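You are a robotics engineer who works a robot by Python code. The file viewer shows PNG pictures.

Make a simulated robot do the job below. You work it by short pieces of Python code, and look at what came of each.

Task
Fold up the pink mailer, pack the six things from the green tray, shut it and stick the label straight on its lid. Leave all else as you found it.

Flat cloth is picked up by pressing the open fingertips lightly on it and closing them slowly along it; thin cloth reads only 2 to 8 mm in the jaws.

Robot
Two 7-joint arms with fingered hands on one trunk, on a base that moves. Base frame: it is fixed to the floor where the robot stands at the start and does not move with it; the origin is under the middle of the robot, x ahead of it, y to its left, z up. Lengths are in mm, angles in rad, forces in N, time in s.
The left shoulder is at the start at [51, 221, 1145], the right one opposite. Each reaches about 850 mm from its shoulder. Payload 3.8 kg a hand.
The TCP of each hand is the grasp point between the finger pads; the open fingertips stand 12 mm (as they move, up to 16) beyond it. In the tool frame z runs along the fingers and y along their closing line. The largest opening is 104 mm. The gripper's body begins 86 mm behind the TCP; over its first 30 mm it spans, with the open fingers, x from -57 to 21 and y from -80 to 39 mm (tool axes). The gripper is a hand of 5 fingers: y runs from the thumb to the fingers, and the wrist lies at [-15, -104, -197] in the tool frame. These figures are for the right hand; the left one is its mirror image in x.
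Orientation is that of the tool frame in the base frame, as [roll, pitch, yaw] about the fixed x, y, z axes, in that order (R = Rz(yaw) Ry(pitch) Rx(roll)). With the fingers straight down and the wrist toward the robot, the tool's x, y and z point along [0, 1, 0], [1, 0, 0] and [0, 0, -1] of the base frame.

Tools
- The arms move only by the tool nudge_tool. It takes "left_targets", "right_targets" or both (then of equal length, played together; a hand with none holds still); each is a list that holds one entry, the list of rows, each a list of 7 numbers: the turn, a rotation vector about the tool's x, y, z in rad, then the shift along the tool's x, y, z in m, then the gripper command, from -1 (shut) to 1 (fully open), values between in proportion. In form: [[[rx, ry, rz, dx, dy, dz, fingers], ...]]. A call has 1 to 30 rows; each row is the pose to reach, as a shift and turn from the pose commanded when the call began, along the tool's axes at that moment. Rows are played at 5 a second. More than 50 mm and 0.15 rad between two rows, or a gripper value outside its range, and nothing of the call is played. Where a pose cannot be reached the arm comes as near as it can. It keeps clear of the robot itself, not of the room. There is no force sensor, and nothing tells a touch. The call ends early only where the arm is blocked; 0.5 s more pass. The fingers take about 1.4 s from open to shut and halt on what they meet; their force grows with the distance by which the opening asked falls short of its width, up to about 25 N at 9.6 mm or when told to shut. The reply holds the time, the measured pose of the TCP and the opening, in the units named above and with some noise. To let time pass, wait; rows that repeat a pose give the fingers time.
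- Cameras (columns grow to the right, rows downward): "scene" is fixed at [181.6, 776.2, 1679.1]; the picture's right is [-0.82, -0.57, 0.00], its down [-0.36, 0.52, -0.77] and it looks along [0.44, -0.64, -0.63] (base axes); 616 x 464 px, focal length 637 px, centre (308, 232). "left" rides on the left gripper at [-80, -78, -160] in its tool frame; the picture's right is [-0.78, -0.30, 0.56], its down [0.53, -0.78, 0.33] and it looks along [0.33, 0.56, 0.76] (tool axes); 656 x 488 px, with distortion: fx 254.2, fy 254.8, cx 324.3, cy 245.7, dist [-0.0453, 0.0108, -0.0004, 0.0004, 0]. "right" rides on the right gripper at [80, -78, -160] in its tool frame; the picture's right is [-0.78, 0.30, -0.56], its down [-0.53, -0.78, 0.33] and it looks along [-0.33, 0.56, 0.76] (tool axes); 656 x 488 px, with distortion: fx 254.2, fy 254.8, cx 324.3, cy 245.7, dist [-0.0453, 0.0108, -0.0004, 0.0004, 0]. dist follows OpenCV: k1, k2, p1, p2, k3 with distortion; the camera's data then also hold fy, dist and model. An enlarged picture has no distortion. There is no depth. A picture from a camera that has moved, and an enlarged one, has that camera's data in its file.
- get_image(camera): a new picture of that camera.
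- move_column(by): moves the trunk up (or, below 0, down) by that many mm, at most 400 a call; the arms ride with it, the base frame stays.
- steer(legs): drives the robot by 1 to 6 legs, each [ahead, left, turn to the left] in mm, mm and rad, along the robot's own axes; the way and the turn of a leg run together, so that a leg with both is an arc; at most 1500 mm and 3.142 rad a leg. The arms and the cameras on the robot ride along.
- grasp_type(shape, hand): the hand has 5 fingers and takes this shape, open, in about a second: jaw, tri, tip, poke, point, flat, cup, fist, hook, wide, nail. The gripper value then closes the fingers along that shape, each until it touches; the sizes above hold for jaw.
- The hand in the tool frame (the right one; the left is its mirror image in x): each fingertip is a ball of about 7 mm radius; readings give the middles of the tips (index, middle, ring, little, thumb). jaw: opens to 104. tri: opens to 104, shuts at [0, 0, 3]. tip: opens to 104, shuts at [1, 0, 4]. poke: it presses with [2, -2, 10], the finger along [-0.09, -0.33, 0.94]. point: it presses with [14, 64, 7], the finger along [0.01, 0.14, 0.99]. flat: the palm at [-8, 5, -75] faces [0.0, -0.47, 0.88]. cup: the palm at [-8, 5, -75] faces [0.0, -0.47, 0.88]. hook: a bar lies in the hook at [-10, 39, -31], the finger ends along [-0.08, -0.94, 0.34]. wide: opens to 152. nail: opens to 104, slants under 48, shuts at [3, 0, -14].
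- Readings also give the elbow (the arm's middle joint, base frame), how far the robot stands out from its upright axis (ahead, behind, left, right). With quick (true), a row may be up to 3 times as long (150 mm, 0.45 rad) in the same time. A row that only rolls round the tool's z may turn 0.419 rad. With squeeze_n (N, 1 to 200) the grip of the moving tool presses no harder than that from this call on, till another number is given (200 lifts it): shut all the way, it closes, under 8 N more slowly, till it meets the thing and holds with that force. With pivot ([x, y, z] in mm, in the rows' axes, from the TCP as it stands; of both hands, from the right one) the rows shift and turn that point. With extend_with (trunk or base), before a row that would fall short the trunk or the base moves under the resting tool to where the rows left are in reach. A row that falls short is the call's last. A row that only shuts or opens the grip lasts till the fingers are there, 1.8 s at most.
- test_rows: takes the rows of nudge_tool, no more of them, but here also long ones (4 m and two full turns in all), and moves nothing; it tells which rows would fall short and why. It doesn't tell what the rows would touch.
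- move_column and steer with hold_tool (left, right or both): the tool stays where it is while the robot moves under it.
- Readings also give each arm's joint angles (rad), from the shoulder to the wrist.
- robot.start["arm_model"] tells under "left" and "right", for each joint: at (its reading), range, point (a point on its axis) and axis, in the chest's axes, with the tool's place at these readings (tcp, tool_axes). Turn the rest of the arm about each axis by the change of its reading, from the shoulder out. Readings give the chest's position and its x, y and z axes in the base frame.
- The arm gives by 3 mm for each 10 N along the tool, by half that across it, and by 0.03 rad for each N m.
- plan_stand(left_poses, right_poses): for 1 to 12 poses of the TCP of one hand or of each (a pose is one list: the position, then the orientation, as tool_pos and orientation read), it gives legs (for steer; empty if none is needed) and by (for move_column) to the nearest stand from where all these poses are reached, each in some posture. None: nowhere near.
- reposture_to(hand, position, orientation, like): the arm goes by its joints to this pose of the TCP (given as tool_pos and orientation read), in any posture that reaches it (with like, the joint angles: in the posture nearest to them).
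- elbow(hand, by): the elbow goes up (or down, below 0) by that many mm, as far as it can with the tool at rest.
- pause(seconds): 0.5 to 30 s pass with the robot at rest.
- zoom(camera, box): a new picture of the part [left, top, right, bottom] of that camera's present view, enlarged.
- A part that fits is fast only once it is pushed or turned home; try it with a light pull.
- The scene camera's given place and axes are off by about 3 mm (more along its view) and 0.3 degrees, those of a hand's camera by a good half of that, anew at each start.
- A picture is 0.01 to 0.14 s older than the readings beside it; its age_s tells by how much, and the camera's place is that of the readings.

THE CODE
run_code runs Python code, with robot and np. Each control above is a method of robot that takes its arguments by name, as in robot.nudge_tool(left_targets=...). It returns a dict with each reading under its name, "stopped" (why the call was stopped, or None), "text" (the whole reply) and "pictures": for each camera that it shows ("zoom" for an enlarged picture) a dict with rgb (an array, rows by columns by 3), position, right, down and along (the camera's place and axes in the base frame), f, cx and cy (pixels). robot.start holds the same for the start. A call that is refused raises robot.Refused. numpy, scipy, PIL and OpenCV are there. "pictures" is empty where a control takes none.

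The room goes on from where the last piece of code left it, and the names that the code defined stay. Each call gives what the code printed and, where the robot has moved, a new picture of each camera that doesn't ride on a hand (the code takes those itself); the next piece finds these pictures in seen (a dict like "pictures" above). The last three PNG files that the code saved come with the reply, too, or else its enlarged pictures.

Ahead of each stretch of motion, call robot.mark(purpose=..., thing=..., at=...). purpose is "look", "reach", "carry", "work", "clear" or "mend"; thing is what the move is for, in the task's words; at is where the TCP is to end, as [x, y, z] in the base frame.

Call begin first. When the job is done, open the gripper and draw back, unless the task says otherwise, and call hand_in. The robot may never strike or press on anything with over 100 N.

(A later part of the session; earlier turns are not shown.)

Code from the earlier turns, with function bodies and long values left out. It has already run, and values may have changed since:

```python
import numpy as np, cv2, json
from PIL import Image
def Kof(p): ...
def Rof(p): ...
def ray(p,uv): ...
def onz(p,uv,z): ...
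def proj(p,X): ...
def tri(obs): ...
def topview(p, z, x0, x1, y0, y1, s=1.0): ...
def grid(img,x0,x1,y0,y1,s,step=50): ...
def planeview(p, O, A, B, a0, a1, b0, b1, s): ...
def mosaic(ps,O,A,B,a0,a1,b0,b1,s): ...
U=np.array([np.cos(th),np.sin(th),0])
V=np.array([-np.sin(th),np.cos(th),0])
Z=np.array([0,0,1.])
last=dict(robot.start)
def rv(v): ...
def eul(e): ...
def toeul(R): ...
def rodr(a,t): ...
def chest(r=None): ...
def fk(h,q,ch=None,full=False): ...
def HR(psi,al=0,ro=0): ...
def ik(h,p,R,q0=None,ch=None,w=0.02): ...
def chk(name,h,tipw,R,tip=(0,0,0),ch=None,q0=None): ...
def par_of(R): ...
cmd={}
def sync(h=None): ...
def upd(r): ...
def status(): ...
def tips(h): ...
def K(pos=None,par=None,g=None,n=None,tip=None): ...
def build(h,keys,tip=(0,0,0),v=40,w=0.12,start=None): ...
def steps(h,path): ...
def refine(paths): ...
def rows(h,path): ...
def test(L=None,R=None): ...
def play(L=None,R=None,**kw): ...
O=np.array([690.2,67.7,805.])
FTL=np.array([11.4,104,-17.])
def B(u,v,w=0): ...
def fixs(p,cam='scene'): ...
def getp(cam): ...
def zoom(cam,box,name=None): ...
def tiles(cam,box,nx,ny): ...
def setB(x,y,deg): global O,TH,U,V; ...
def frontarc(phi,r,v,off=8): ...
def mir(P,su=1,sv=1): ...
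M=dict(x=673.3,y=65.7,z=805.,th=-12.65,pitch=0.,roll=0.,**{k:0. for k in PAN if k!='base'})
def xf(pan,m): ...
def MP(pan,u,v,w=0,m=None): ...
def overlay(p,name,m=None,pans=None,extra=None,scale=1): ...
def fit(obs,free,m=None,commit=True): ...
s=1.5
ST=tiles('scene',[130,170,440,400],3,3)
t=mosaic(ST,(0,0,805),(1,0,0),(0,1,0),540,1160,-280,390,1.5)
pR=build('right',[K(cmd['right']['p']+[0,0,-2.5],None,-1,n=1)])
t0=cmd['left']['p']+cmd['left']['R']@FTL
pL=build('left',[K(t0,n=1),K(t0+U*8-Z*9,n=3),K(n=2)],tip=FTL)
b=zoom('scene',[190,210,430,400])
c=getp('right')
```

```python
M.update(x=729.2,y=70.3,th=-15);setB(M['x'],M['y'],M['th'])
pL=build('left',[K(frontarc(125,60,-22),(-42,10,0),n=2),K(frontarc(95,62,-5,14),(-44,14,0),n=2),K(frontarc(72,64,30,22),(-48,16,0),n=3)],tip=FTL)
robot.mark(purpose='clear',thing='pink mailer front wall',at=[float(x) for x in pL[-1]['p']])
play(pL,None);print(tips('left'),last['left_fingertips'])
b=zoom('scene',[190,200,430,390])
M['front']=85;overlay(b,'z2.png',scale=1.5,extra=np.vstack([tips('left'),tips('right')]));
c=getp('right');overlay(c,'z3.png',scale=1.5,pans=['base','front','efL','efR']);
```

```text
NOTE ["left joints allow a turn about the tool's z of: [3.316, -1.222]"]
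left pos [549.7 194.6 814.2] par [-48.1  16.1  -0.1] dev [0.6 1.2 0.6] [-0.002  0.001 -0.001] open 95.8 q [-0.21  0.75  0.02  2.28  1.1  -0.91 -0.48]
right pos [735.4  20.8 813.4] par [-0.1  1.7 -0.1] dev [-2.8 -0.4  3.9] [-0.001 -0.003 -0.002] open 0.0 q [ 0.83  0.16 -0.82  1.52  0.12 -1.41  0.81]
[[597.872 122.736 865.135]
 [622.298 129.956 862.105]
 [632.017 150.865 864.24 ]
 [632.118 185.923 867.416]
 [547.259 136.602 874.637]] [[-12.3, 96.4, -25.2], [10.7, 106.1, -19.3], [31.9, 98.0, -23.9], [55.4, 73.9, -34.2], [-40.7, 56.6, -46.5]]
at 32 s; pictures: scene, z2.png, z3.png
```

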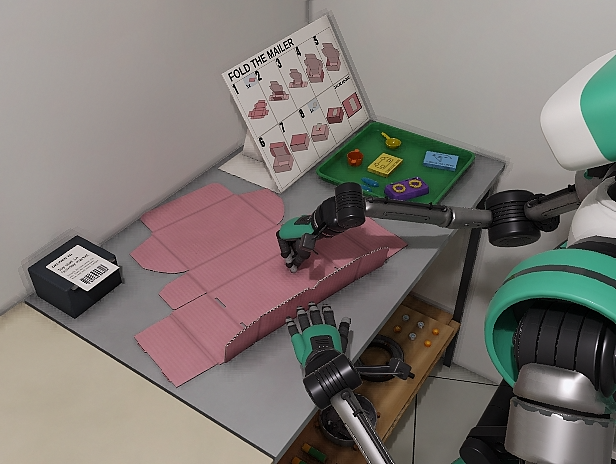

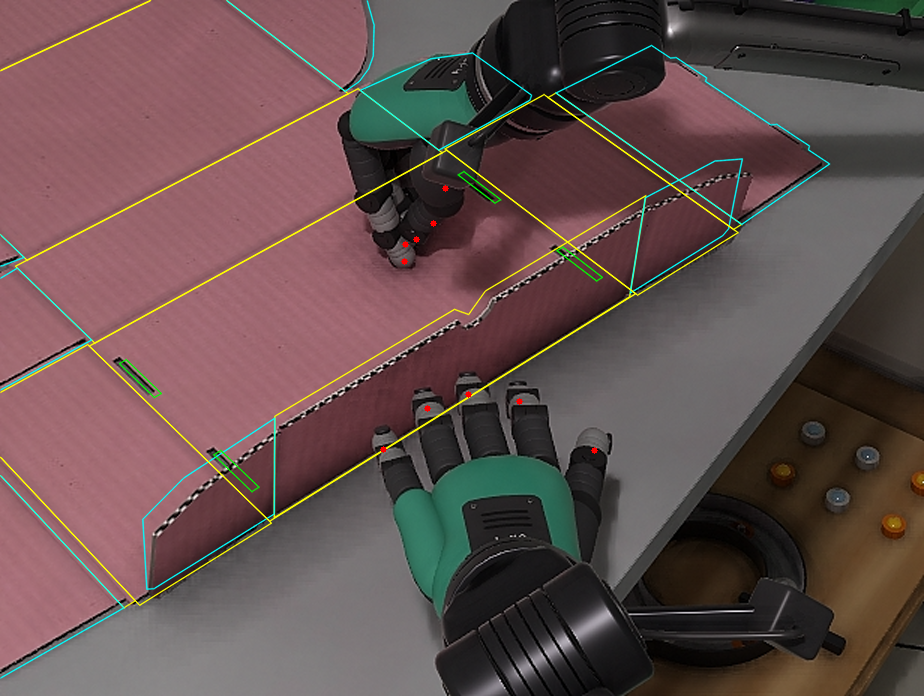

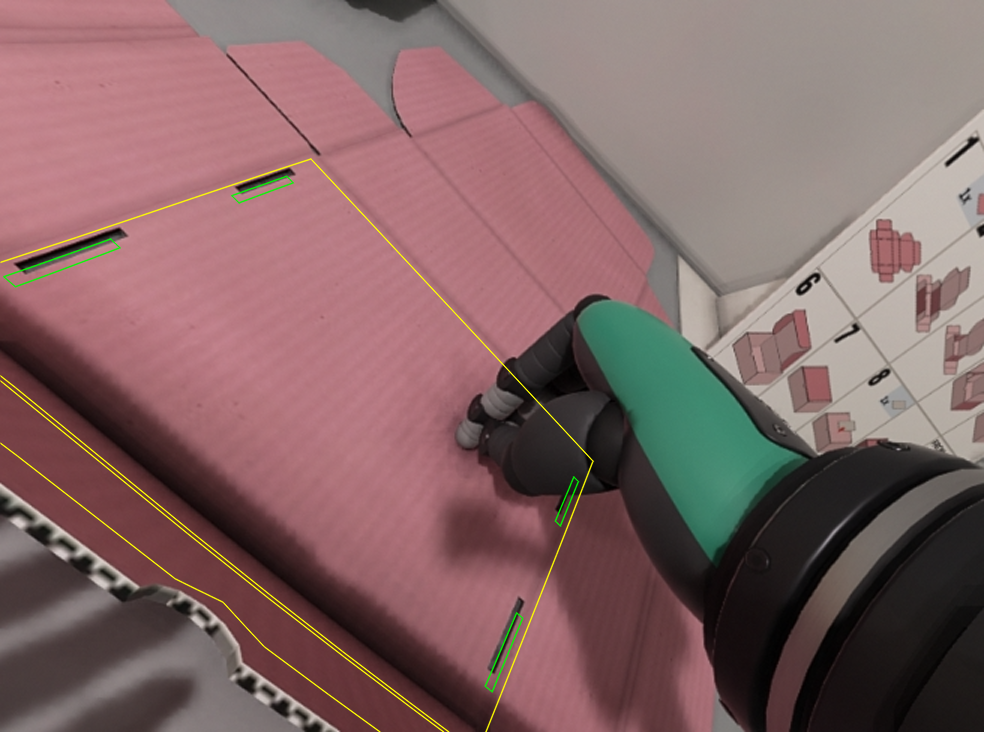

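```python
fit([(b,'base',(42,116.5),(135/s,375/s)),(b,'base',(-42,116.5),(231/s,468/s)),(b,'base',(80,120),(88/s,339/s)),(b,'iR',(-73.5,-283.5),(826/s,164/s)),(b,'efL',(-139,195),(153/s,536/s)),(b,'efR',(-139,-195),(749/s,173/s)),(c,'front',(-156.5,10),(128/s,595/s)),(c,'base',(-42,116.5),(70/s,250/s)),(c,'base',(42,116.5),(264/s,180/s))],['x','y','th','front'])
G=MP('front',-79-52,0,-1)
pR=build('right',[K(cmd['right']['p']+[-8,6,50],(-3,3,0),-0.6,n=2),K(G+U*25+Z*52,(-12,8,0),0.0,n=3),K(G-U*6+Z*32,(TH,10,0),0.0,n=2),K(G,(TH,10,0),0.0,n=2),K(g=-1,n=1)])
pL=build('left',[K((612,250,880),(-55,14,0),n=4),K((665,340,900),(-64,12,0),n=3),K((745,345,900),(-70,10,0),n=3)],tip=FTL)
test(pL,pR)
robot.mark(purpose='reach',thing='pink mailer front wall',at=[float(x) for x in G])
play(pL,pR[:-1]+[dict(pR[-2])]);play(None,[dict(cmd['right'],g=-1.)],squeeze_n=25);print(tips('right'),last['right_fingertips'])
b=zoom('scene',[190,200,430,390])
overlay(b,'z2.png',scale=1.5,extra=np.vstack([tips('left'),tips('right')]));
```

```text
{'x': 731.9, 'y': 71.7, 'th': -15.2, 'front': 78.1} res mm [1.2 1.3 0.7 0.9 5.8 3.9 3.6 1.5 2.3]
10 rows; every row is in reach
left fingertips at the last pose, as now bent (base frame): [[720.0, 345.0, 908.0], [745.0, 343.0, 903.0], [763.0, 359.0, 907.0], [775.0, 390.0, 913.0], [678.0, 375.0, 922.0]]
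right fingertips at the last pose, as now bent (base frame): [[645.0, 100.0, 854.0], [644.0, 82.0, 854.0], [640.0, 68.0, 857.0], [636.0, 52.0, 869.0], [648.0, 91.0, 858.0]]
NOTE ["left joints allow a turn about the tool's z of: [0.524, -4.189]", "right joints allow a turn about the tool's z of: [0.524, -4.189]"]
left pos [699.  433.2 867.8] par [-69.9  10.1  -0.2] dev [-1.3 -1.4  2.6] [-0.002  0.002  0.001] open 95.8 q [ 0.89  0.86 -0.3   0.99  1.65 -1.6  -1.41]
right pos [644.5  94.4 857.3] par [-15.3  10.    0. ] dev [-0.8 -0.8  2.4] [-0.    -0.    -0.002] open 51.2 q [ 0.78 -0.   -1.05  1.71 -0.25 -1.8   1.2 ]
NOTE ["right joints allow a turn about the tool's z of: [0.524, -4.189]"]
left pos [699.6 433.2 868.2] par [-70.    9.9  -0.1] dev [-0.7 -1.4  3. ] [ 0.001  0.001 -0.   ] open 95.8 q [ 0.88  0.86 -0.3   0.99  1.65 -1.6  -1.41]
right pos [644.6  94.8 856.9] par [-15.2  10.2   0. ] dev [-0.7 -0.4  2. ] [-0.001 -0.003  0.   ] open 0.0 q [ 0.78 -0.   -1.05  1.71 -0.24 -1.8   1.2 ]
[[649.945  99.36  854.056]
 [646.422  83.323 854.707]
 [641.293  66.375 856.443]
 [635.074  52.727 869.418]
 [636.615  97.38  852.653]] [[5.8, 3.4, 3.5], [-10.6, 4.3, 3.0], [-28.3, 4.1, 1.2], [-43.1, 4.0, -12.0], [0.4, -9.0, 2.7]]
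at 36 s; pictures: scene, z2.png
```

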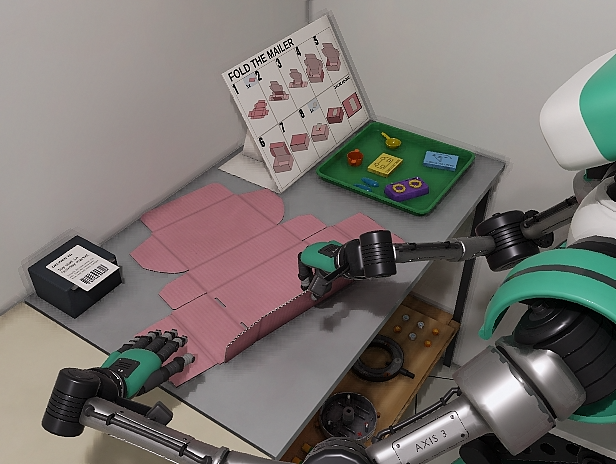

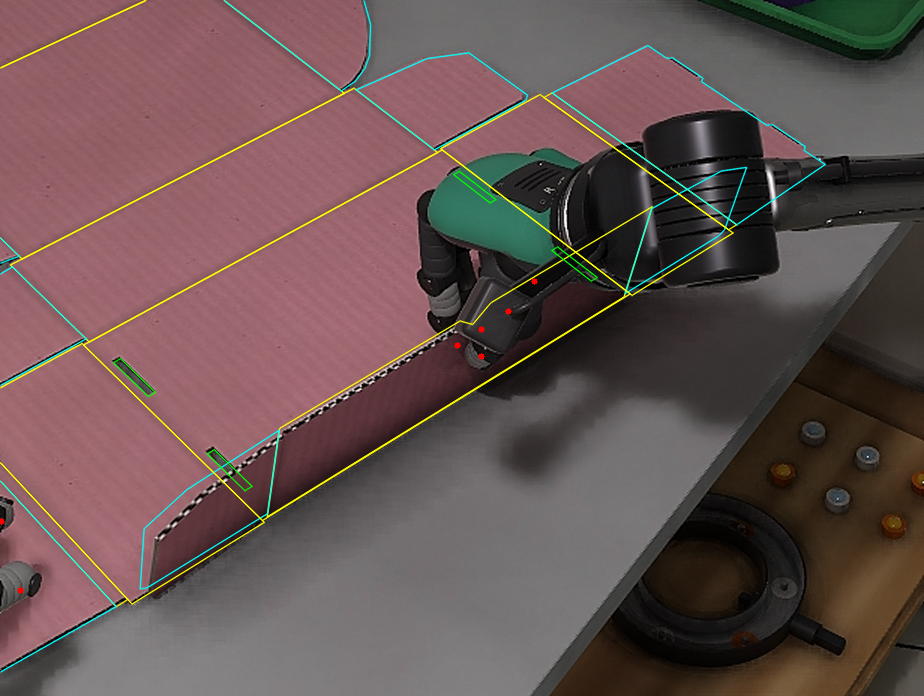

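```python
pR=build('right',[K((590,75,860),(-8,10,0),n=3),K((535,42,885),(9,14,0),n=4),K((530,36,945),(12,18,0),n=3)])
test(None,pR)
robot.mark(purpose='carry',thing='pink mailer',at=[530,36,945])
play(None,pR);print(tips('right'),last['right_fingertips'])
b=zoom('scene',[170,170,470,440],'z2.png')
c=getp('left');Image.fromarray(c['rgb']).save('z3.png')
```

```text
10 rows; every row is in reach
right fingertips at the last pose, as now bent (base frame): [[532.0, 42.0, 944.0], [536.0, 26.0, 945.0], [538.0, 9.0, 947.0], [538.0, -7.0, 959.0], [521.0, 34.0, 941.0]]
NOTE ["right joints allow a turn about the tool's z of: [0.698, 0.0]"]
left pos [699.6 433.3 868.2] par [-70.    9.9  -0.1] dev [-0.7 -1.3  3. ] [ 0.001  0.001 -0.   ] open 95.8 q [ 0.88  0.86 -0.3   0.99  1.65 -1.6  -1.41]
right pos [527.4  35.2 947. ] par [11.9 17.9 -0.2] dev [-2.6 -0.8  2. ] [-0.003  0.001 -0.002] open 0.0 q [ 0.72  0.4  -1.06  2.5  -0.07 -1.83  0.94]
[[534.111  43.144 944.692]
 [534.042  26.576 945.089]
 [534.121   8.822 948.399]
 [532.382  -5.511 958.603]
 [521.536  36.304 942.585]] [[6.4, 7.1, 4.7], [-9.8, 3.9, 3.3], [-27.2, 1.5, -0.9], [-40.9, 0.2, -12.0], [2.3, -6.6, 2.5]]
at 39 s; pictures: scene, z2.png, z3.png
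```

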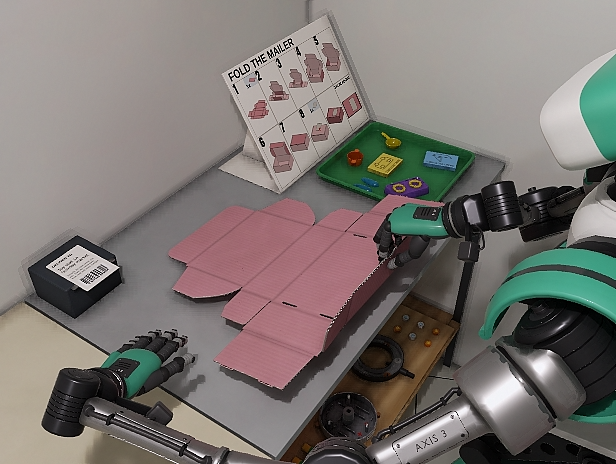

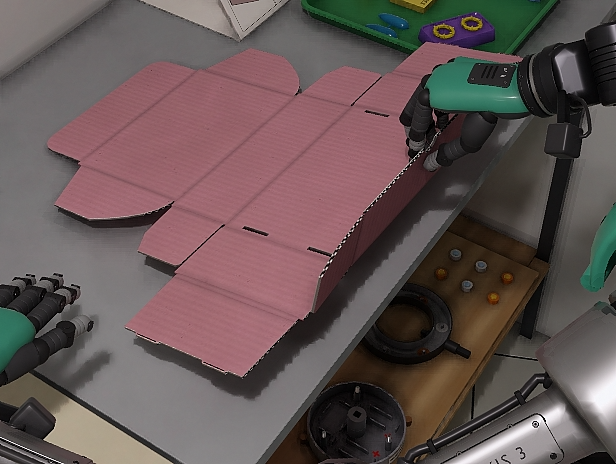

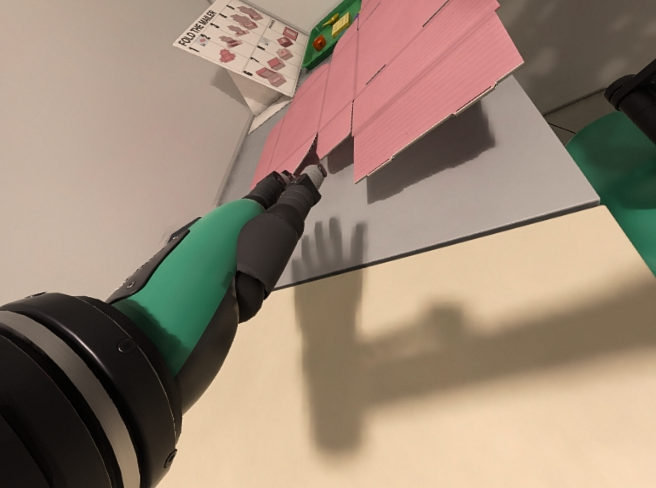

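```python
M.update(x=615,y=55,th=8,z=875,pitch=12)
obs=[(b,'base',(-42,116.5),(318,251.5)),(b,'base',(42,116.5),(255,230.5)),(b,'base',(42,-116.5),(377,114)),(b,'iL',(-73.5,283.5),(243,377)),(b,'iL',(73.5,283.5),(126,328)),(b,'ebL',(139,195),(139,251)),(b,'flL',(282,180.5),(55,206)),(b,'flL',(224,180.5),(86,218)),(b,'lid',(311,112.5),(80,162)),(b,'flR',(282,-180.5),(252,49)),(c,'iL',(73.5,283.5),(355,182)),(c,'iL',(-73.5,283.5),(523,62)),(b,'lid',(157,112.5),(175,203)),(b,'lid',(157,-112.5),(297,94))]
fit(obs,['x','y','z','th','pitch','roll','back','lid','oL'])
for nm,a in (('back hinge L',('base',79,120)),('ear',('ebL',139,195)),('lid hinge L',('lid',157,112)),('lid 200',('lid',200,100)),('flap224',('flL',224,180)),('flap282',('flL',282,180)),('tuck',('tuck',384,90)),('tuckR',('tuck',384,-90)),('side far',('iL',73,283)),('side near',('iL',-73,283)),('sideR far',('iR',73,-283))): print(nm,MP(*a).round())
overlay(b,'z2.png',scale=1.5,extra=np.vstack([tips('left'),tips('right')]));overlay(c,'z3.png',scale=1.5);
```

```text
{'x': 610.1, 'y': 36.5, 'z': 880.8, 'th': -1.4, 'pitch': 14.5, 'roll': 0.1, 'back': 3.2, 'lid': 1.0, 'oL': -1.3} res mm [4.2 1.3 1.7 0.8 1.5 1.9 2.8 4.3 3.  1.6 4.3 0.8 3.1 2. ]
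back hinge L [689. 155. 861.]
ear [750. 228. 850.]
lid hinge L [766. 145. 846.]
lid 200 [808. 132. 838.]
flap224 [833. 211. 834.]
flap282 [890. 210. 824.]
tuck [988. 118. 805.]
tuckR [984. -62. 805.]
side far [687. 318. 860.]
side near [545. 321. 896.]
sideR far [ 674. -248.  862.]
at 39 s; pictures: z2.png, z3.png
```

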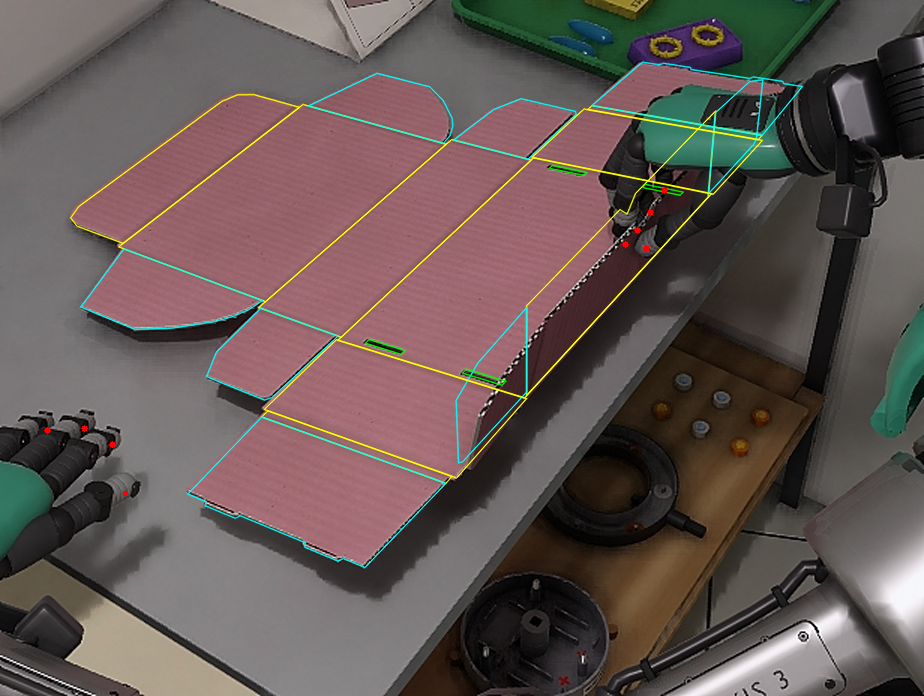

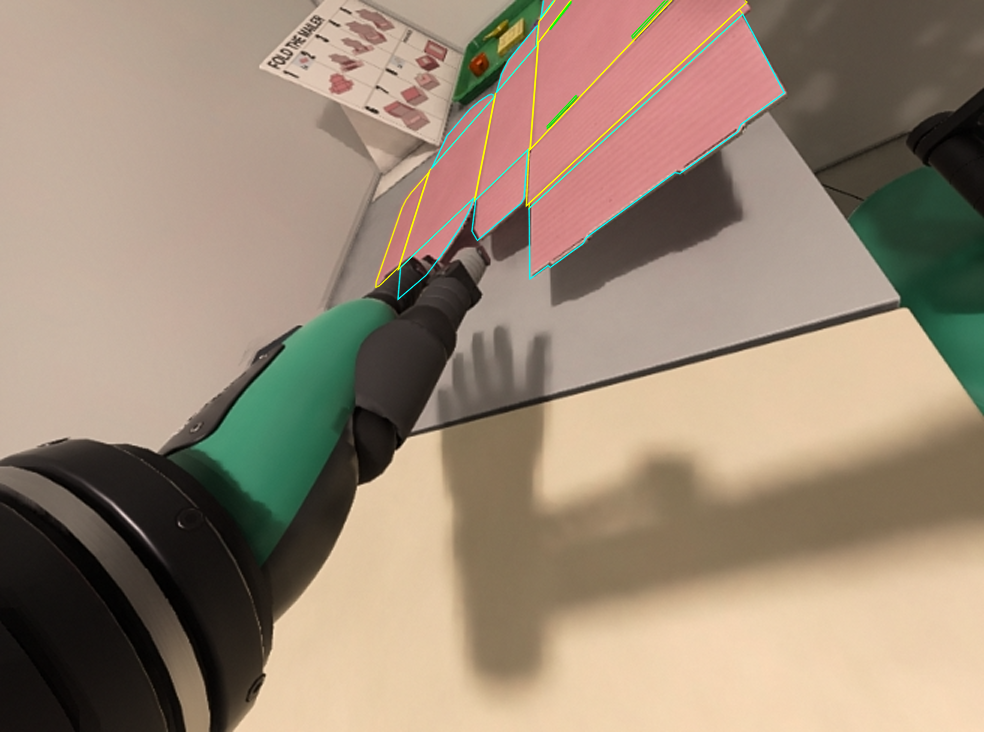

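```python
setB(610,36.5,-1.4)
IDX=np.array([-12.,95,-23.])
def backarc(phi,r,v,off=8):
    f=np.radians(phi);return B(79+r*np.cos(f)+off*np.sin(f),v,-0.5+r*np.sin(f)-off*np.cos(f))
q=None
for hd in(-70,-78,-85):
    chk('ins %d'%hd,'left',(797,128,813),HR(hd,18),FTL)
for phi,r,v,par in((30,88,100,(-75,18,0)),(60,80,100,(-85,18,-10)),(90,66,98,(-95,18,-30)),(120,62,95,(-97,16,-35)),(145,60,95,(-97,14,-35))):
    q=chk('arc %d'%phi,'left',backarc(phi,r,v,10),HR(*par),IDX,q0=q)
    R_=HR(*par);p_=backarc(phi,r,v,10)-R_@IDX
    T=p_+np.array(last['left_fingertips']+[[-40,5,-72],[-80,-78,-160],[15,-104,-197]])@R_.T
    uu=(T-O)@U-79;ww=T[:,2]-804.5;f=np.radians(phi)
    print('   r',(uu*np.cos(f)+ww*np.sin(f)).round(),'behind',(uu*np.sin(f)-ww*np.cos(f)).round(),'v',((T-O)@V).round(),'w',ww.round())
```

```text
ins -70                err   0.0  0.00 q [ 0.81  0.49 -0.44  1.02  1.57 -1.21 -1.34] elbow [386. 374. 953.] wrist [713. 368. 920.]
ins -78                err   0.0  0.00 q [ 0.99  0.39 -0.44  0.69  1.56 -1.37 -1.57] elbow [426. 347. 982.] wrist [748. 377. 920.]
ins -85                err   4.3  0.02 q [ 1.26  0.28 -0.62  0.2   1.67 -1.44 -1.86] elbow [ 470.  310. 1040.] wrist [770. 379. 923.]
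arc 30                 err   0.0  0.00 q [ 0.91  0.46 -0.43  0.91  1.56 -1.33 -1.41] elbow [408. 365. 971.] wrist [736. 375. 944.]
   r [ 89. 110. 126. 140.  59.  50.  19. 103.] behind [   8.   21.   30.   35.  -19.  -34. -118. -101.] v [ 99.  96. 110. 142. 134. 189. 279. 341.] w [ 38.  37.  37.  39.  46.  54. 112. 139.]
arc 60                 err   0.0  0.00 q [ 1.07  0.41 -0.48  0.7   1.59 -1.61 -1.43] elbow [ 437.  351. 1002.] wrist [763. 380. 967.]
   r [ 82.  90.  97. 105.  78.  83. 118. 173.] behind [   9.   32.   51.   69.  -25.  -32. -100.  -24.] v [ 99.  92. 102. 131. 141. 197. 300. 346.] w [ 67.  62.  58.  57.  80.  88. 152. 162.]
arc 90                 err   7.5  0.04 q [ 1.35  0.29 -1.09  0.2   2.03 -1.83 -1.49] elbow [ 476.  304. 1055.] wrist [783. 367. 954.]
   r [ 68.  56.  46.  36.  89.  96. 167. 143.] behind [ 11.  30.  49.  72.  -7.   2.   3. 100.] v [ 97.  86.  93. 118. 143. 199. 306. 336.] w [ 68.  56.  46.  36.  89.  96. 167. 143.]
arc 120                err   1.7  0.01 q [ 1.38  0.29 -1.59  0.21  2.46 -1.88 -1.48] elbow [ 475.  302. 1049.] wrist [781. 357. 942.]
   r [ 63.  42.  23.   2.  91.  92. 149.  74.] behind [ 12.  20.  30.  45.  12.  27.  75. 143.] v [ 94.  82.  89. 113. 140. 196. 299. 325.] w [ 61.  47.  35.  24.  85.  93. 167. 135.]
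arc 145                err   0.0  0.00 q [ 1.4   0.46 -1.73  0.55  2.57 -1.73 -1.43] elbow [ 462.  350. 1055.] wrist [767. 353. 931.]
   r [ 60.  38.  16.  -9.  85.  80. 112.  15.] behind [ 12.  10.  11.  17.  26.  41. 112. 144.] v [ 94.  82.  89. 112. 139. 195. 295. 320.] w [ 45.  30.  19.   9.  70.  80. 156. 126.]
at 39 s; pictures: none, as the robot has not moved
```

```python
pL=build('left',[K((760,285,835),(-71,17,0),n=3),K((776,235,814),(-72,18,0),n=2),K((792,130,812),(-73,18,0),n=5),K((786,130,816),n=3),K((782,130,822),n=2)],tip=FTL)
pR=build('right',[K(n=9),K((513,36,885),(11,14,0),n=3),K((508,36,856),(9,11,0),n=3)])
test(pL,pR)
robot.mark(purpose='reach',thing='pink mailer back wall',at=[float(x) for x in pL[-1]['p']])
play(pL,pR);print(tips('left'),last['left_fingertips']);print(tips('right'))
b=zoom('scene',[170,170,470,440],'z2.png')
c=getp('left');d=getp('right');Image.fromarray(np.hstack([c['rgb'],d['rgb']])).save('z3.png')
```

```text
15 rows; every row is in reach
left fingertips at the last pose, as now bent (base frame): [[757.0, 132.0, 828.0], [782.0, 129.0, 827.0], [800.0, 144.0, 828.0], [814.0, 175.0, 830.0], [716.0, 166.0, 837.0]]
right fingertips at the last pose, as now bent (base frame): [[512.0, 43.0, 854.0], [513.0, 26.0, 855.0], [512.0, 9.0, 859.0], [510.0, -5.0, 870.0], [500.0, 36.0, 854.0]]
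NOTE ["left joints allow a turn about the tool's z of: [0.524, -3.84]", "right joints allow a turn about the tool's z of: [0.873, -4.712]"]
left pos [743.9 216.4 773.8] par [-73.2  18.3  -0.2] dev [0.2 0.2 0.1] [-0.005  0.002 -0.004] open 95.8 q [ 0.8   0.5  -0.41  1.04  1.57 -1.28 -1.37]
right pos [504.9  35.7 856.4] par [ 8.8 11.3  0.2] dev [-3.1 -0.3  0.4] [ 0.004 -0.004 -0.004] open 0.0 q [ 0.57  0.45 -1.18  2.4  -0.18 -1.73  1.07]
[[756.96  133.853 827.68 ]
 [781.458 129.85  827.104]
 [799.312 143.725 827.098]
 [814.275 175.515 829.26 ]
 [716.431 167.182 835.811]] [[-11.5, 95.5, -25.2], [10.8, 105.7, -21.3], [31.9, 98.0, -23.9], [55.4, 73.9, -34.2], [-40.7, 56.6, -46.5]]
[[509.005  42.515 853.355]
 [509.662  24.903 855.344]
 [507.952   8.746 857.732]
 [509.021  -7.112 869.648]
 [497.42   35.671 852.075]]
at 42 s; pictures: scene, z2.png, z3.png
```

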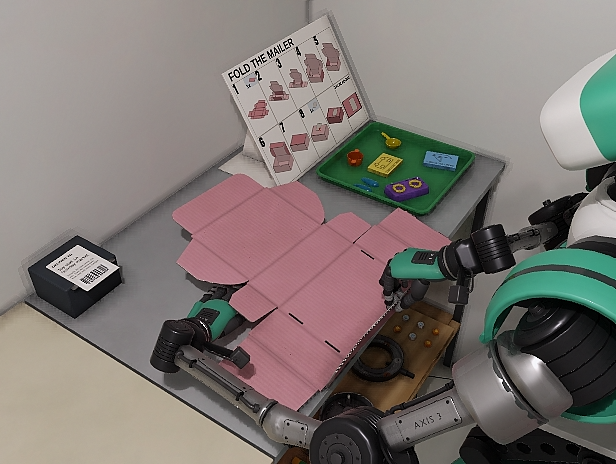

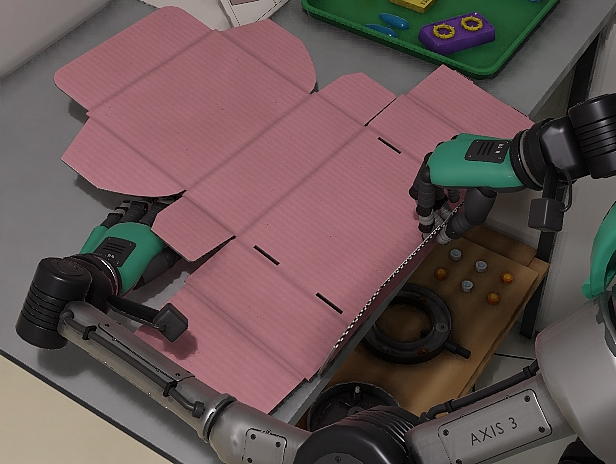

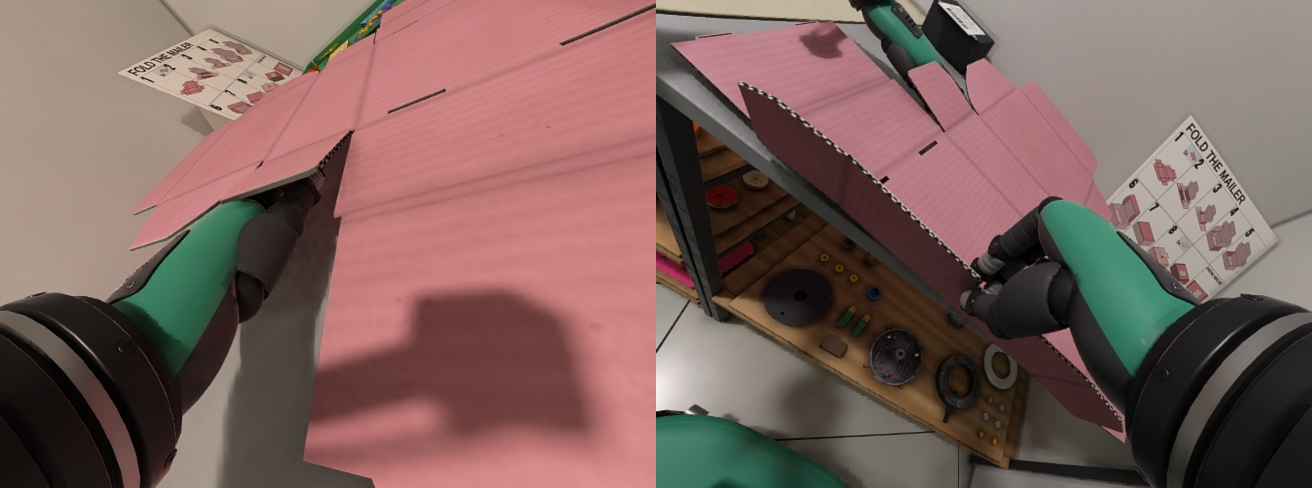

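```python
M.update(x=595,y=50,th=8,z=815,pitch=-8,back=5)
obs=[(b,'base',(-42,116.5),(329,303.5)),(b,'base',(42,116.5),(267,255.5)),(b,'base',(42,-116.5),(389.5,145.5)),(b,'iR',(73.5,-283.5),(443,64)),(b,'flL',(282,180.5),(61,159)),(b,'lid',(311,112.5),(89,115)),(b,'lid',(157,112.5),(186,190)),(b,'lid',(157,-112.5),(314,91)),(c,'base',(42,116.5),(417,101)),(d,'base',(42,116.5),(272,148)),(d,'iL',(-73.5,283.5),(15,42)),(c,'iL',(73.5,283.5),(303,460))]
fit(obs,['x','y','z','th','pitch','roll','back','lid','oL'])
for nm,a in (('back hinge L',('base',79,120)),('back hinge R',('base',79,-120)),('front hinge L',('base',-79,120)),('front hinge R',('base',-79,-120)),('tuck',('tuck',384,90))): print(nm,MP(*a).round())
overlay(b,'z2.png',scale=1.5,extra=np.vstack([tips('left'),tips('right')]));
```

```text
{'x': 595.4, 'y': 34.5, 'z': 825.9, 'th': -3.8, 'pitch': -9.4, 'roll': 1.5, 'back': 4.8, 'lid': -4.3, 'oL': -0.7} res mm [1.7 0.4 3.1 2.3 1.  2.1 2.3 0.6 5.  0.4 2.7 1.1]
back hinge L [681. 149. 842.]
back hinge R [666. -90. 836.]
front hinge L [525. 159. 816.]
front hinge R [510. -80. 810.]
tuck [977.  99. 900.]
at 42 s; pictures: z2.png
```

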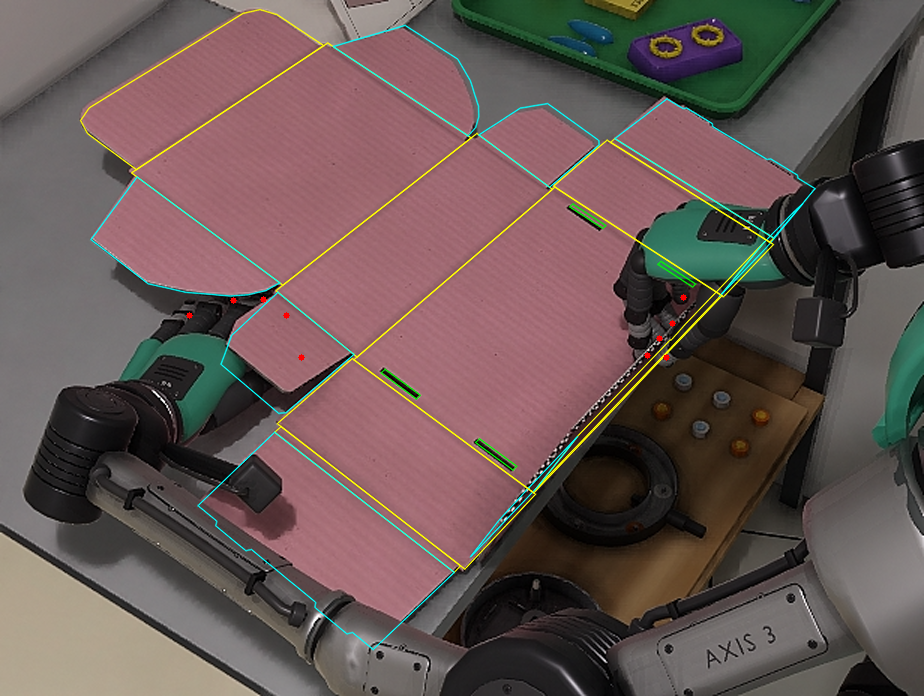

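```python
setB(596,35,-3)
pR=build('right',[K((518,38,853),(3,10,0),-0.5,n=2),K((535,39,838),(-2,8,0),0.1,n=2),K((540.5,39,805.5),(-3,8,0),0.15,n=4)])
robot.mark(purpose='work',thing='pink mailer base',at=[540.5,39,805.5])
play(None,pR);print(tips('right'),tips('left'))
b=zoom('scene',[170,150,470,420])
M.update(x=596,y=35,z=805,th=-3,pitch=0,roll=0,back=25,lid=-3,oL=0,ebL=30)
overlay(b,'z2.png',scale=1.5,extra=np.vstack([tips('left'),tips('right')]));
c=getp('left');d=getp('right');Image.fromarray(np.hstack([overlay(c,None),overlay(d,None)])).save('z3.png')
```

```text
NOTE ["right joints allow a turn about the tool's z of: [0.873, -4.712]"]
left pos [743.6 216.4 773.8] par [-73.1  18.   -0.2] dev [-0.1  0.2  0.1] [-0.001  0.004 -0.002] open 0.0 q [ 0.8   0.5  -0.41  1.03  1.56 -1.28 -1.36]
right pos [538.2  38.8 810.3] par [-3.3  8.6  0.1] dev [-2.3 -0.2  4.8] [ 0.001 -0.01  -0.004] open 59.6 q [ 0.55  0.36 -1.16  2.18 -0.24 -1.74  1.19]
[[588.51   41.138 815.434]
 [570.94   26.012 814.707]
 [572.465   7.894 815.865]
 [572.055  -5.428 827.622]
 [500.534  40.859 801.581]] [[758.328 133.905 825.53 ]
 [781.458 129.686 826.624]
 [799.284 143.597 826.637]
 [812.748 174.64  828.594]
 [716.943 166.718 836.377]]
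at 45 s; pictures: scene, z2.png, z3.png
```

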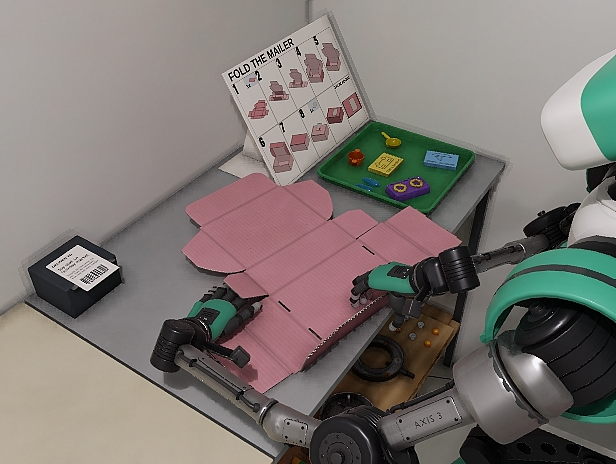

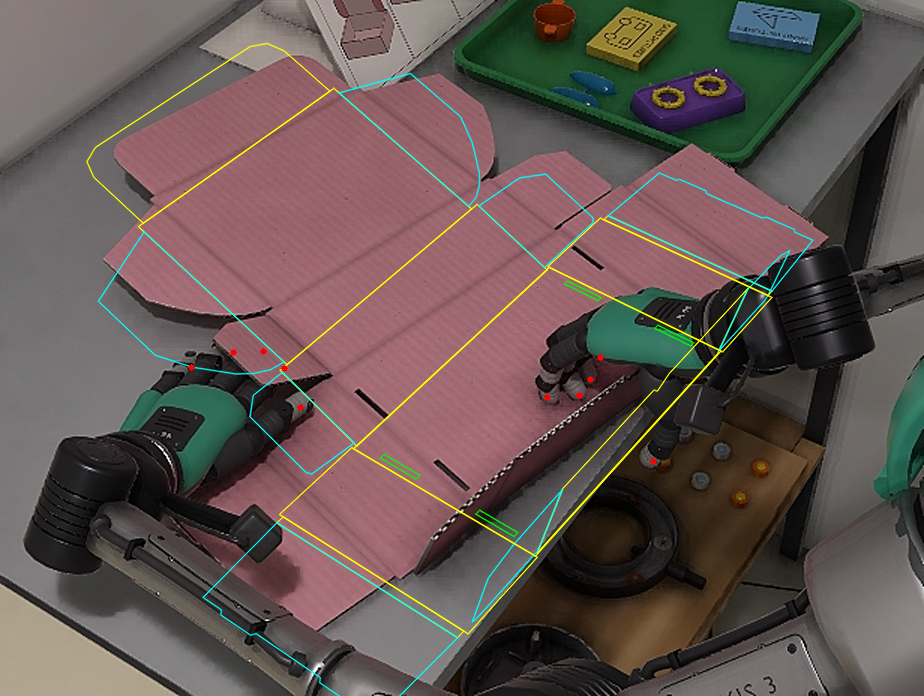

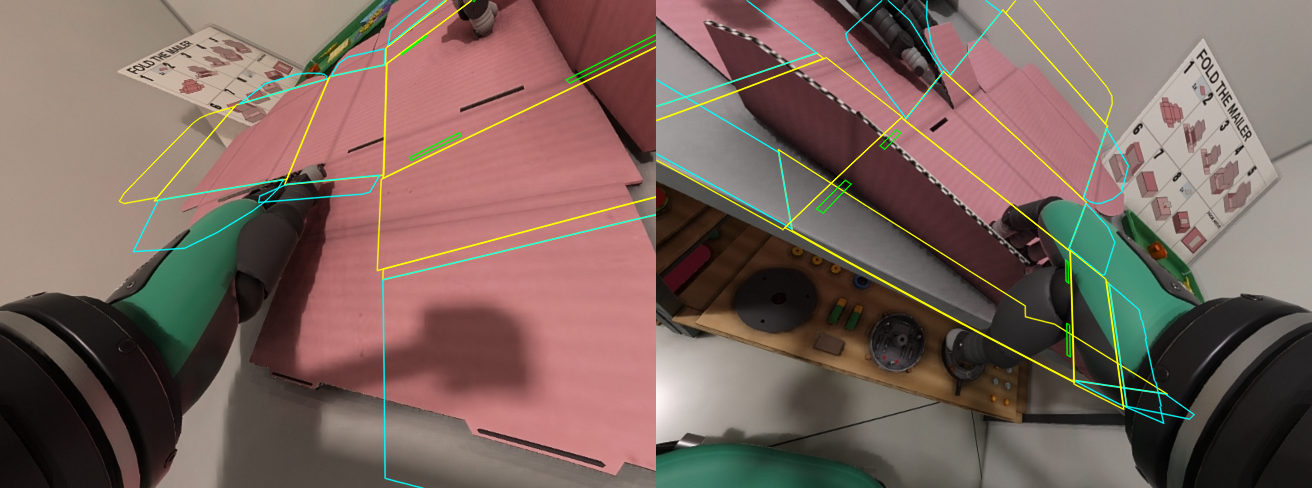

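```python
M.update(x=640,y=20,th=-14,back=15)
obs=[(b,'base',(-42,116.5),(451/s,475/s)),(b,'base',(42,116.5),(371/s,404/s)),(b,'base',(42,-116.5),(587/s,258/s)),(b,'iR',(73.5,-283.5),(693/s,143/s)),(b,'iL',(-73.5,283.5),(316/s,630/s)),(b,'flL',(282,180.5),(103/s,260/s)),(b,'flR',(282,-180.5),(440/s,73/s)),(b,'lid',(157,112.5),(272/s,307/s)),(b,'lid',(157,-112.5),(481/s,178/s)),(c,'base',(42,116.5),(366,145)),(c,'base',(-42,116.5),(492,99)),(d,'base',(42,116.5),(939-656,125)),(c,'iL',(73.5,283.5),(249,362)),(b,'efL',(-139,195),(432/s,537/s)),(d,'efL',(-139,195),(705-656,21))]
fit(obs,['x','y','z','th','pitch','roll','back','lid','front'])
for nm,a in (('back hinge L',('base',79,120)),('back hinge R',('base',79,-120)),('front hinge L',('base',-79,120)),('front hinge R',('base',-79,-120)),('tuck',('tuck',384,90)),('flapR',('flR',282,-180)),('sideR',('iR',73,-283)),('sideRn',('iR',-73,-283))): print(nm,MP(*a).round())
def uvw(P): return (np.array(P)-O)@np.array([U,V,Z]).T
print(uvw(tips('left')).round(),uvw(tips('right')).round())
overlay(b,'z2.png',scale=1.5,extra=np.vstack([tips('left'),tips('right')]));
e=zoom('scene',[335,255,445,345],'z1.png');f_=zoom('right',[230,170,430,420],'z3.png')
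```

```text
{'x': 624.1, 'y': 13.5, 'z': 814.4, 'th': -11.3, 'pitch': -5.8, 'roll': -0.1, 'back': 2.8, 'lid': -3.4, 'front': 73.5} res mm [ 3.1  2.3  2.8  4.  11.8  0.6  2.7  2.2  1.8  1.4  2.7  2.2  1.5  1.8  0.6]
back hinge L [725. 116. 822.]
back hinge R [ 678. -120.  823.]
front hinge L [571. 147. 806.]
front hinge R [524. -89. 807.]
tuck [1016.   27.  854.]
flapR [ 864. -218.  846.]
sideR [ 640. -278.  822.]
sideRn [ 498. -250.  807.]
[[108. 144.  21.]
 [132. 145.  22.]
 [146. 162.  22.]
 [153. 195.  24.]
 [ 61. 168.  31.]] [[ -40.   20.   10.]
 [ -55.    2.   10.]
 [ -50.  -16.   11.]
 [ -47.  -29.   23.]
 [-127.    3.   -3.]]
at 45 s; pictures: z2.png, z1.png, z3.png
```

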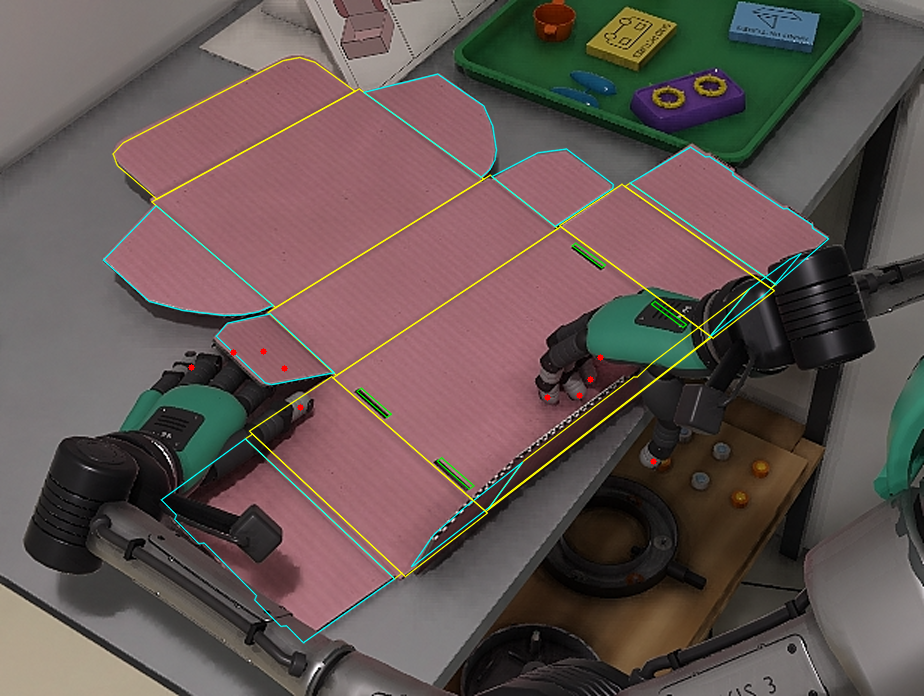

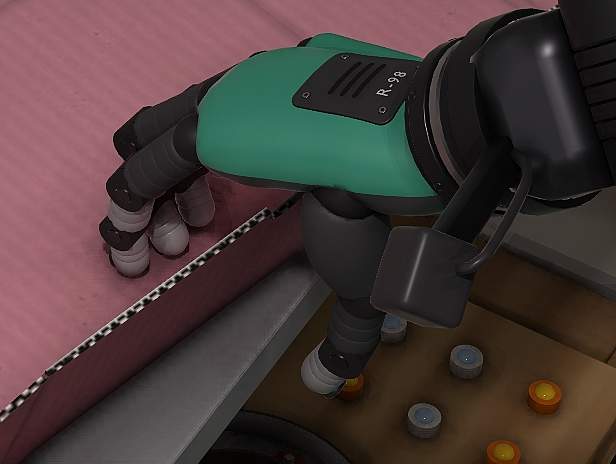

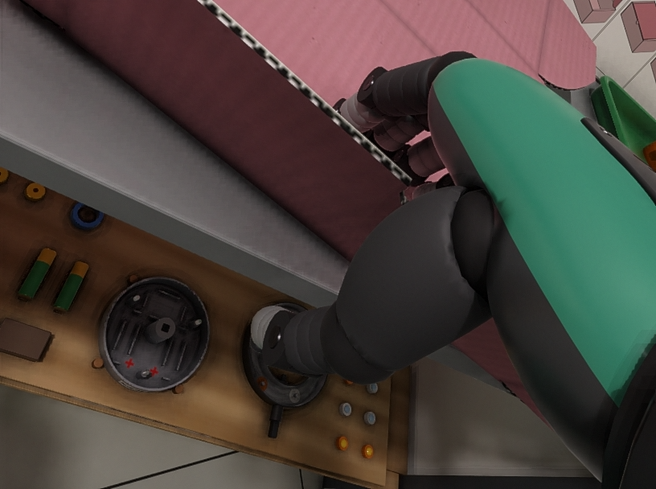

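```python
pR=build('right',[K((533,38,835),(-8,12,0),-0.05,n=2),K((531,37,853),(-10,15,0),-0.3,n=2)])
robot.mark(purpose='mend',thing='pink mailer front wall',at=[532,42,940])
play(None,pR)
play(None,[dict(cmd['right'],g=-1.)])
print(last['right_fingertips'])
pR=build('right',[K((532,42,940),(-4,18,0),n=4)])
play(None,pR);print(last['right_fingertips'])
b=zoom('scene',[170,150,470,420])
M.update(x=612,y=25,z=878,th=-11,pitch=14.5,roll=0,back=3,lid=1,ebL=0,front=72)
overlay(b,'z2.png',scale=1.5,extra=np.vstack([tips('left'),tips('right')]));
c=getp('left');d=getp('right');Image.fromarray(np.hstack([overlay(c,None),overlay(d,None)])).save('z3.png')
```

```text
NOTE ["right joints allow a turn about the tool's z of: [0.524, -5.061]"]
left pos [744.1 216.4 774.1] par [-73.   18.2  -0.2] dev [0.4 0.2 0.4] [-0.004  0.003 -0.001] open 0.0 q [ 0.8   0.5  -0.41  1.03  1.57 -1.28 -1.36]
right pos [528.3  36.  854.9] par [-10.1  15.    0.2] dev [-2.7 -1.   1.9] [ 0.003 -0.001 -0.002] open 37.1 q [ 0.57  0.28 -1.22  2.24 -0.42 -1.92  1.23]
NOTE ["right joints allow a turn about the tool's z of: [0.524, -5.061]"]
left pos [744.1 216.4 773.9] par [-73.1  18.1  -0.2] dev [0.4 0.2 0.2] [-0.003  0.003 -0.002] open 0.0 q [ 0.8   0.5  -0.41  1.03  1.57 -1.28 -1.37]
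right pos [528.6  36.2 854.9] par [-10.1  15.    0.2] dev [-2.4 -0.8  1.9] [ 0.003 -0.001 -0.002] open 0.0 q [ 0.57  0.28 -1.22  2.24 -0.42 -1.92  1.23]
[[5.3, 3.8, 5.3], [-11.3, 5.8, 3.0], [-28.6, 4.1, 0.1], [-43.0, 5.0, -12.3], [0.4, -11.1, 4.3]]
NOTE ["right joints allow a turn about the tool's z of: [0.349, -4.887]"]
left pos [744.3 216.5 774.7] par [-73.3  18.2  -0.3] dev [0.6 0.3 1. ] [-0.005  0.004 -0.005] open 96.2 q [ 0.8   0.5  -0.41  1.03  1.57 -1.29 -1.36]
right pos [529.3  40.8 941.2] par [-4.2 17.9 -0.4] dev [-2.7 -1.2  1.2] [-0.007  0.002 -0.004] open 0.0 q [ 0.61  0.16 -1.1   2.36 -0.44 -2.02  0.93]
[[7.4, 5.7, 4.4], [-11.1, 3.8, 2.0], [-27.3, 1.2, -0.2], [-42.6, 2.2, -11.9], [0.6, -7.2, 2.3]]
at 49 s; pictures: scene, z2.png, z3.png
```

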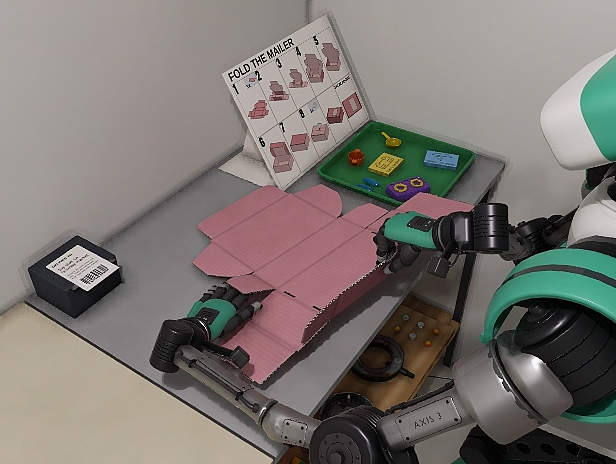

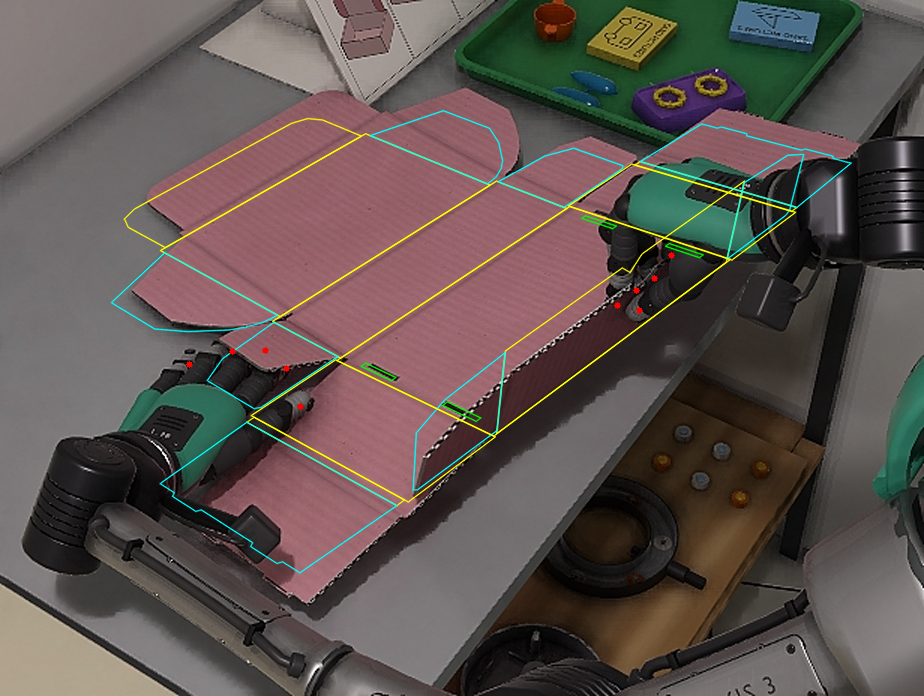

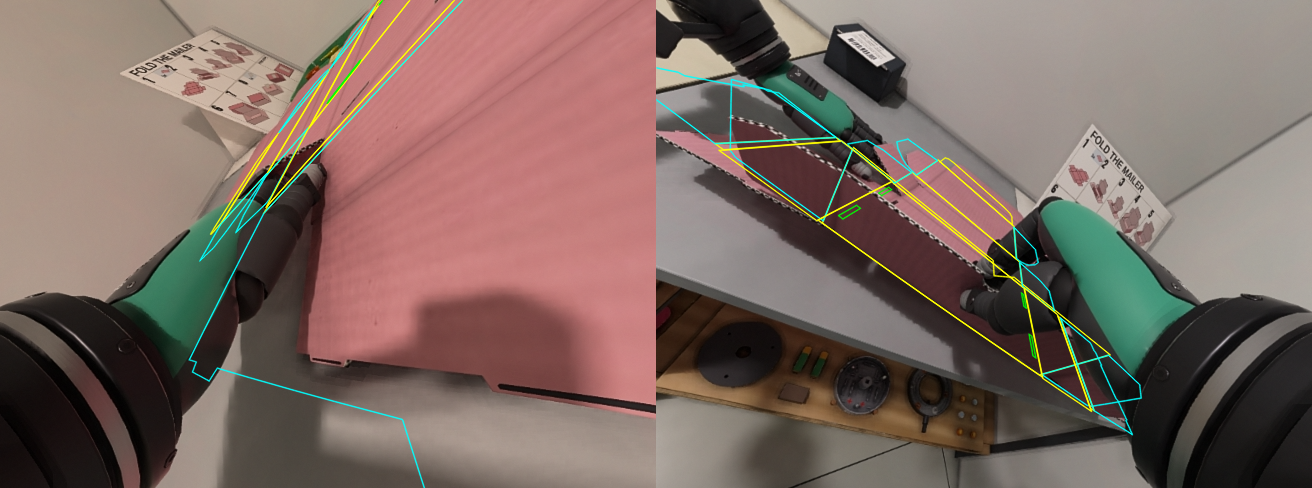

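```python
obs=[(b,'base',(42,116.5),(377/s,376/s)),(b,'base',(80,120),(336/s,360/s)),(b,'iR',(73.5,-283.5),(721/s,110/s)),(b,'iR',(-73.5,-283.5),(857/s,143/s)),(b,'iL',(-73.5,283.5),(308/s,601/s)),(b,'flL',(282,180.5),(132/s,293/s)),(b,'flR',(282,-180.5),(467/s,88/s)),(b,'lid',(157,112.5),(281/s,319/s)),(b,'lid',(311,112.5),(184/s,232/s)),(b,'lid',(157,-112.5),(505/s,180/s)),(c,'iL',(73.5,283.5),(309,354)),(b,'efL',(-139,195),(426/s,457/s)),(d,'efL',(-139,195),(732-656,117)),(d,'front',(-79,120),(822-656,219)),(d,'oL',(80.5,123.5),(901-656,195))]
fit(obs,['x','y','z','th','pitch','roll','back','lid','front','oL'])
for nm,a in (('back hinge L',('base',79,120)),('r58',('back',137,100)),('lid hinge L',('lid',157,112)),('lid 200',('lid',200,100)),('flap200',('flL',200,167)),('flap224',('flL',224,180)),('flap282',('flL',282,180)),('tuck',('tuck',384,90)),('tuckR',('tuck',384,-90)),('flapR',('flR',282,-180)),('side far',('iL',73,283)),('side far2',('oL',80,200)),('sideR far',('iR',73,-283))): print(nm,MP(*a).round())
print(tips('left').round())
overlay(b,'z2.png',scale=1.5,extra=np.vstack([tips('left'),tips('right')]));
```

```text
{'x': 619.2, 'y': 13.8, 'z': 869.7, 'th': -15.3, 'pitch': 17.9, 'roll': -4.7, 'back': 4.5, 'lid': 8.0, 'front': 48.5, 'oL': -12.9} res mm [ 3.3  5.8  2.1  3.   6.4  2.2  2.2  8.3  4.2  0.7  2.4  7.1  5.3 14.9  4. ]
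back hinge L [720. 110. 836.]
r58 [770.  76. 824.]
lid hinge L [792.  83. 819.]
lid 200 [830.  61. 816.]
flap200 [846. 125. 811.]
flap224 [873. 132. 807.]
flap282 [929. 118. 802.]
tuck [1005.    5.  799.]
tuckR [ 962. -169.  813.]
flapR [ 842. -231.  830.]
side far [742. 266. 792.]
side far2 [735. 186. 814.]
sideR far [ 618. -278.  869.]
[[757. 134. 826.]
 [781. 128. 826.]
 [800. 144. 828.]
 [814. 175. 832.]
 [717. 167. 839.]]
at 49 s; pictures: z2.png
```

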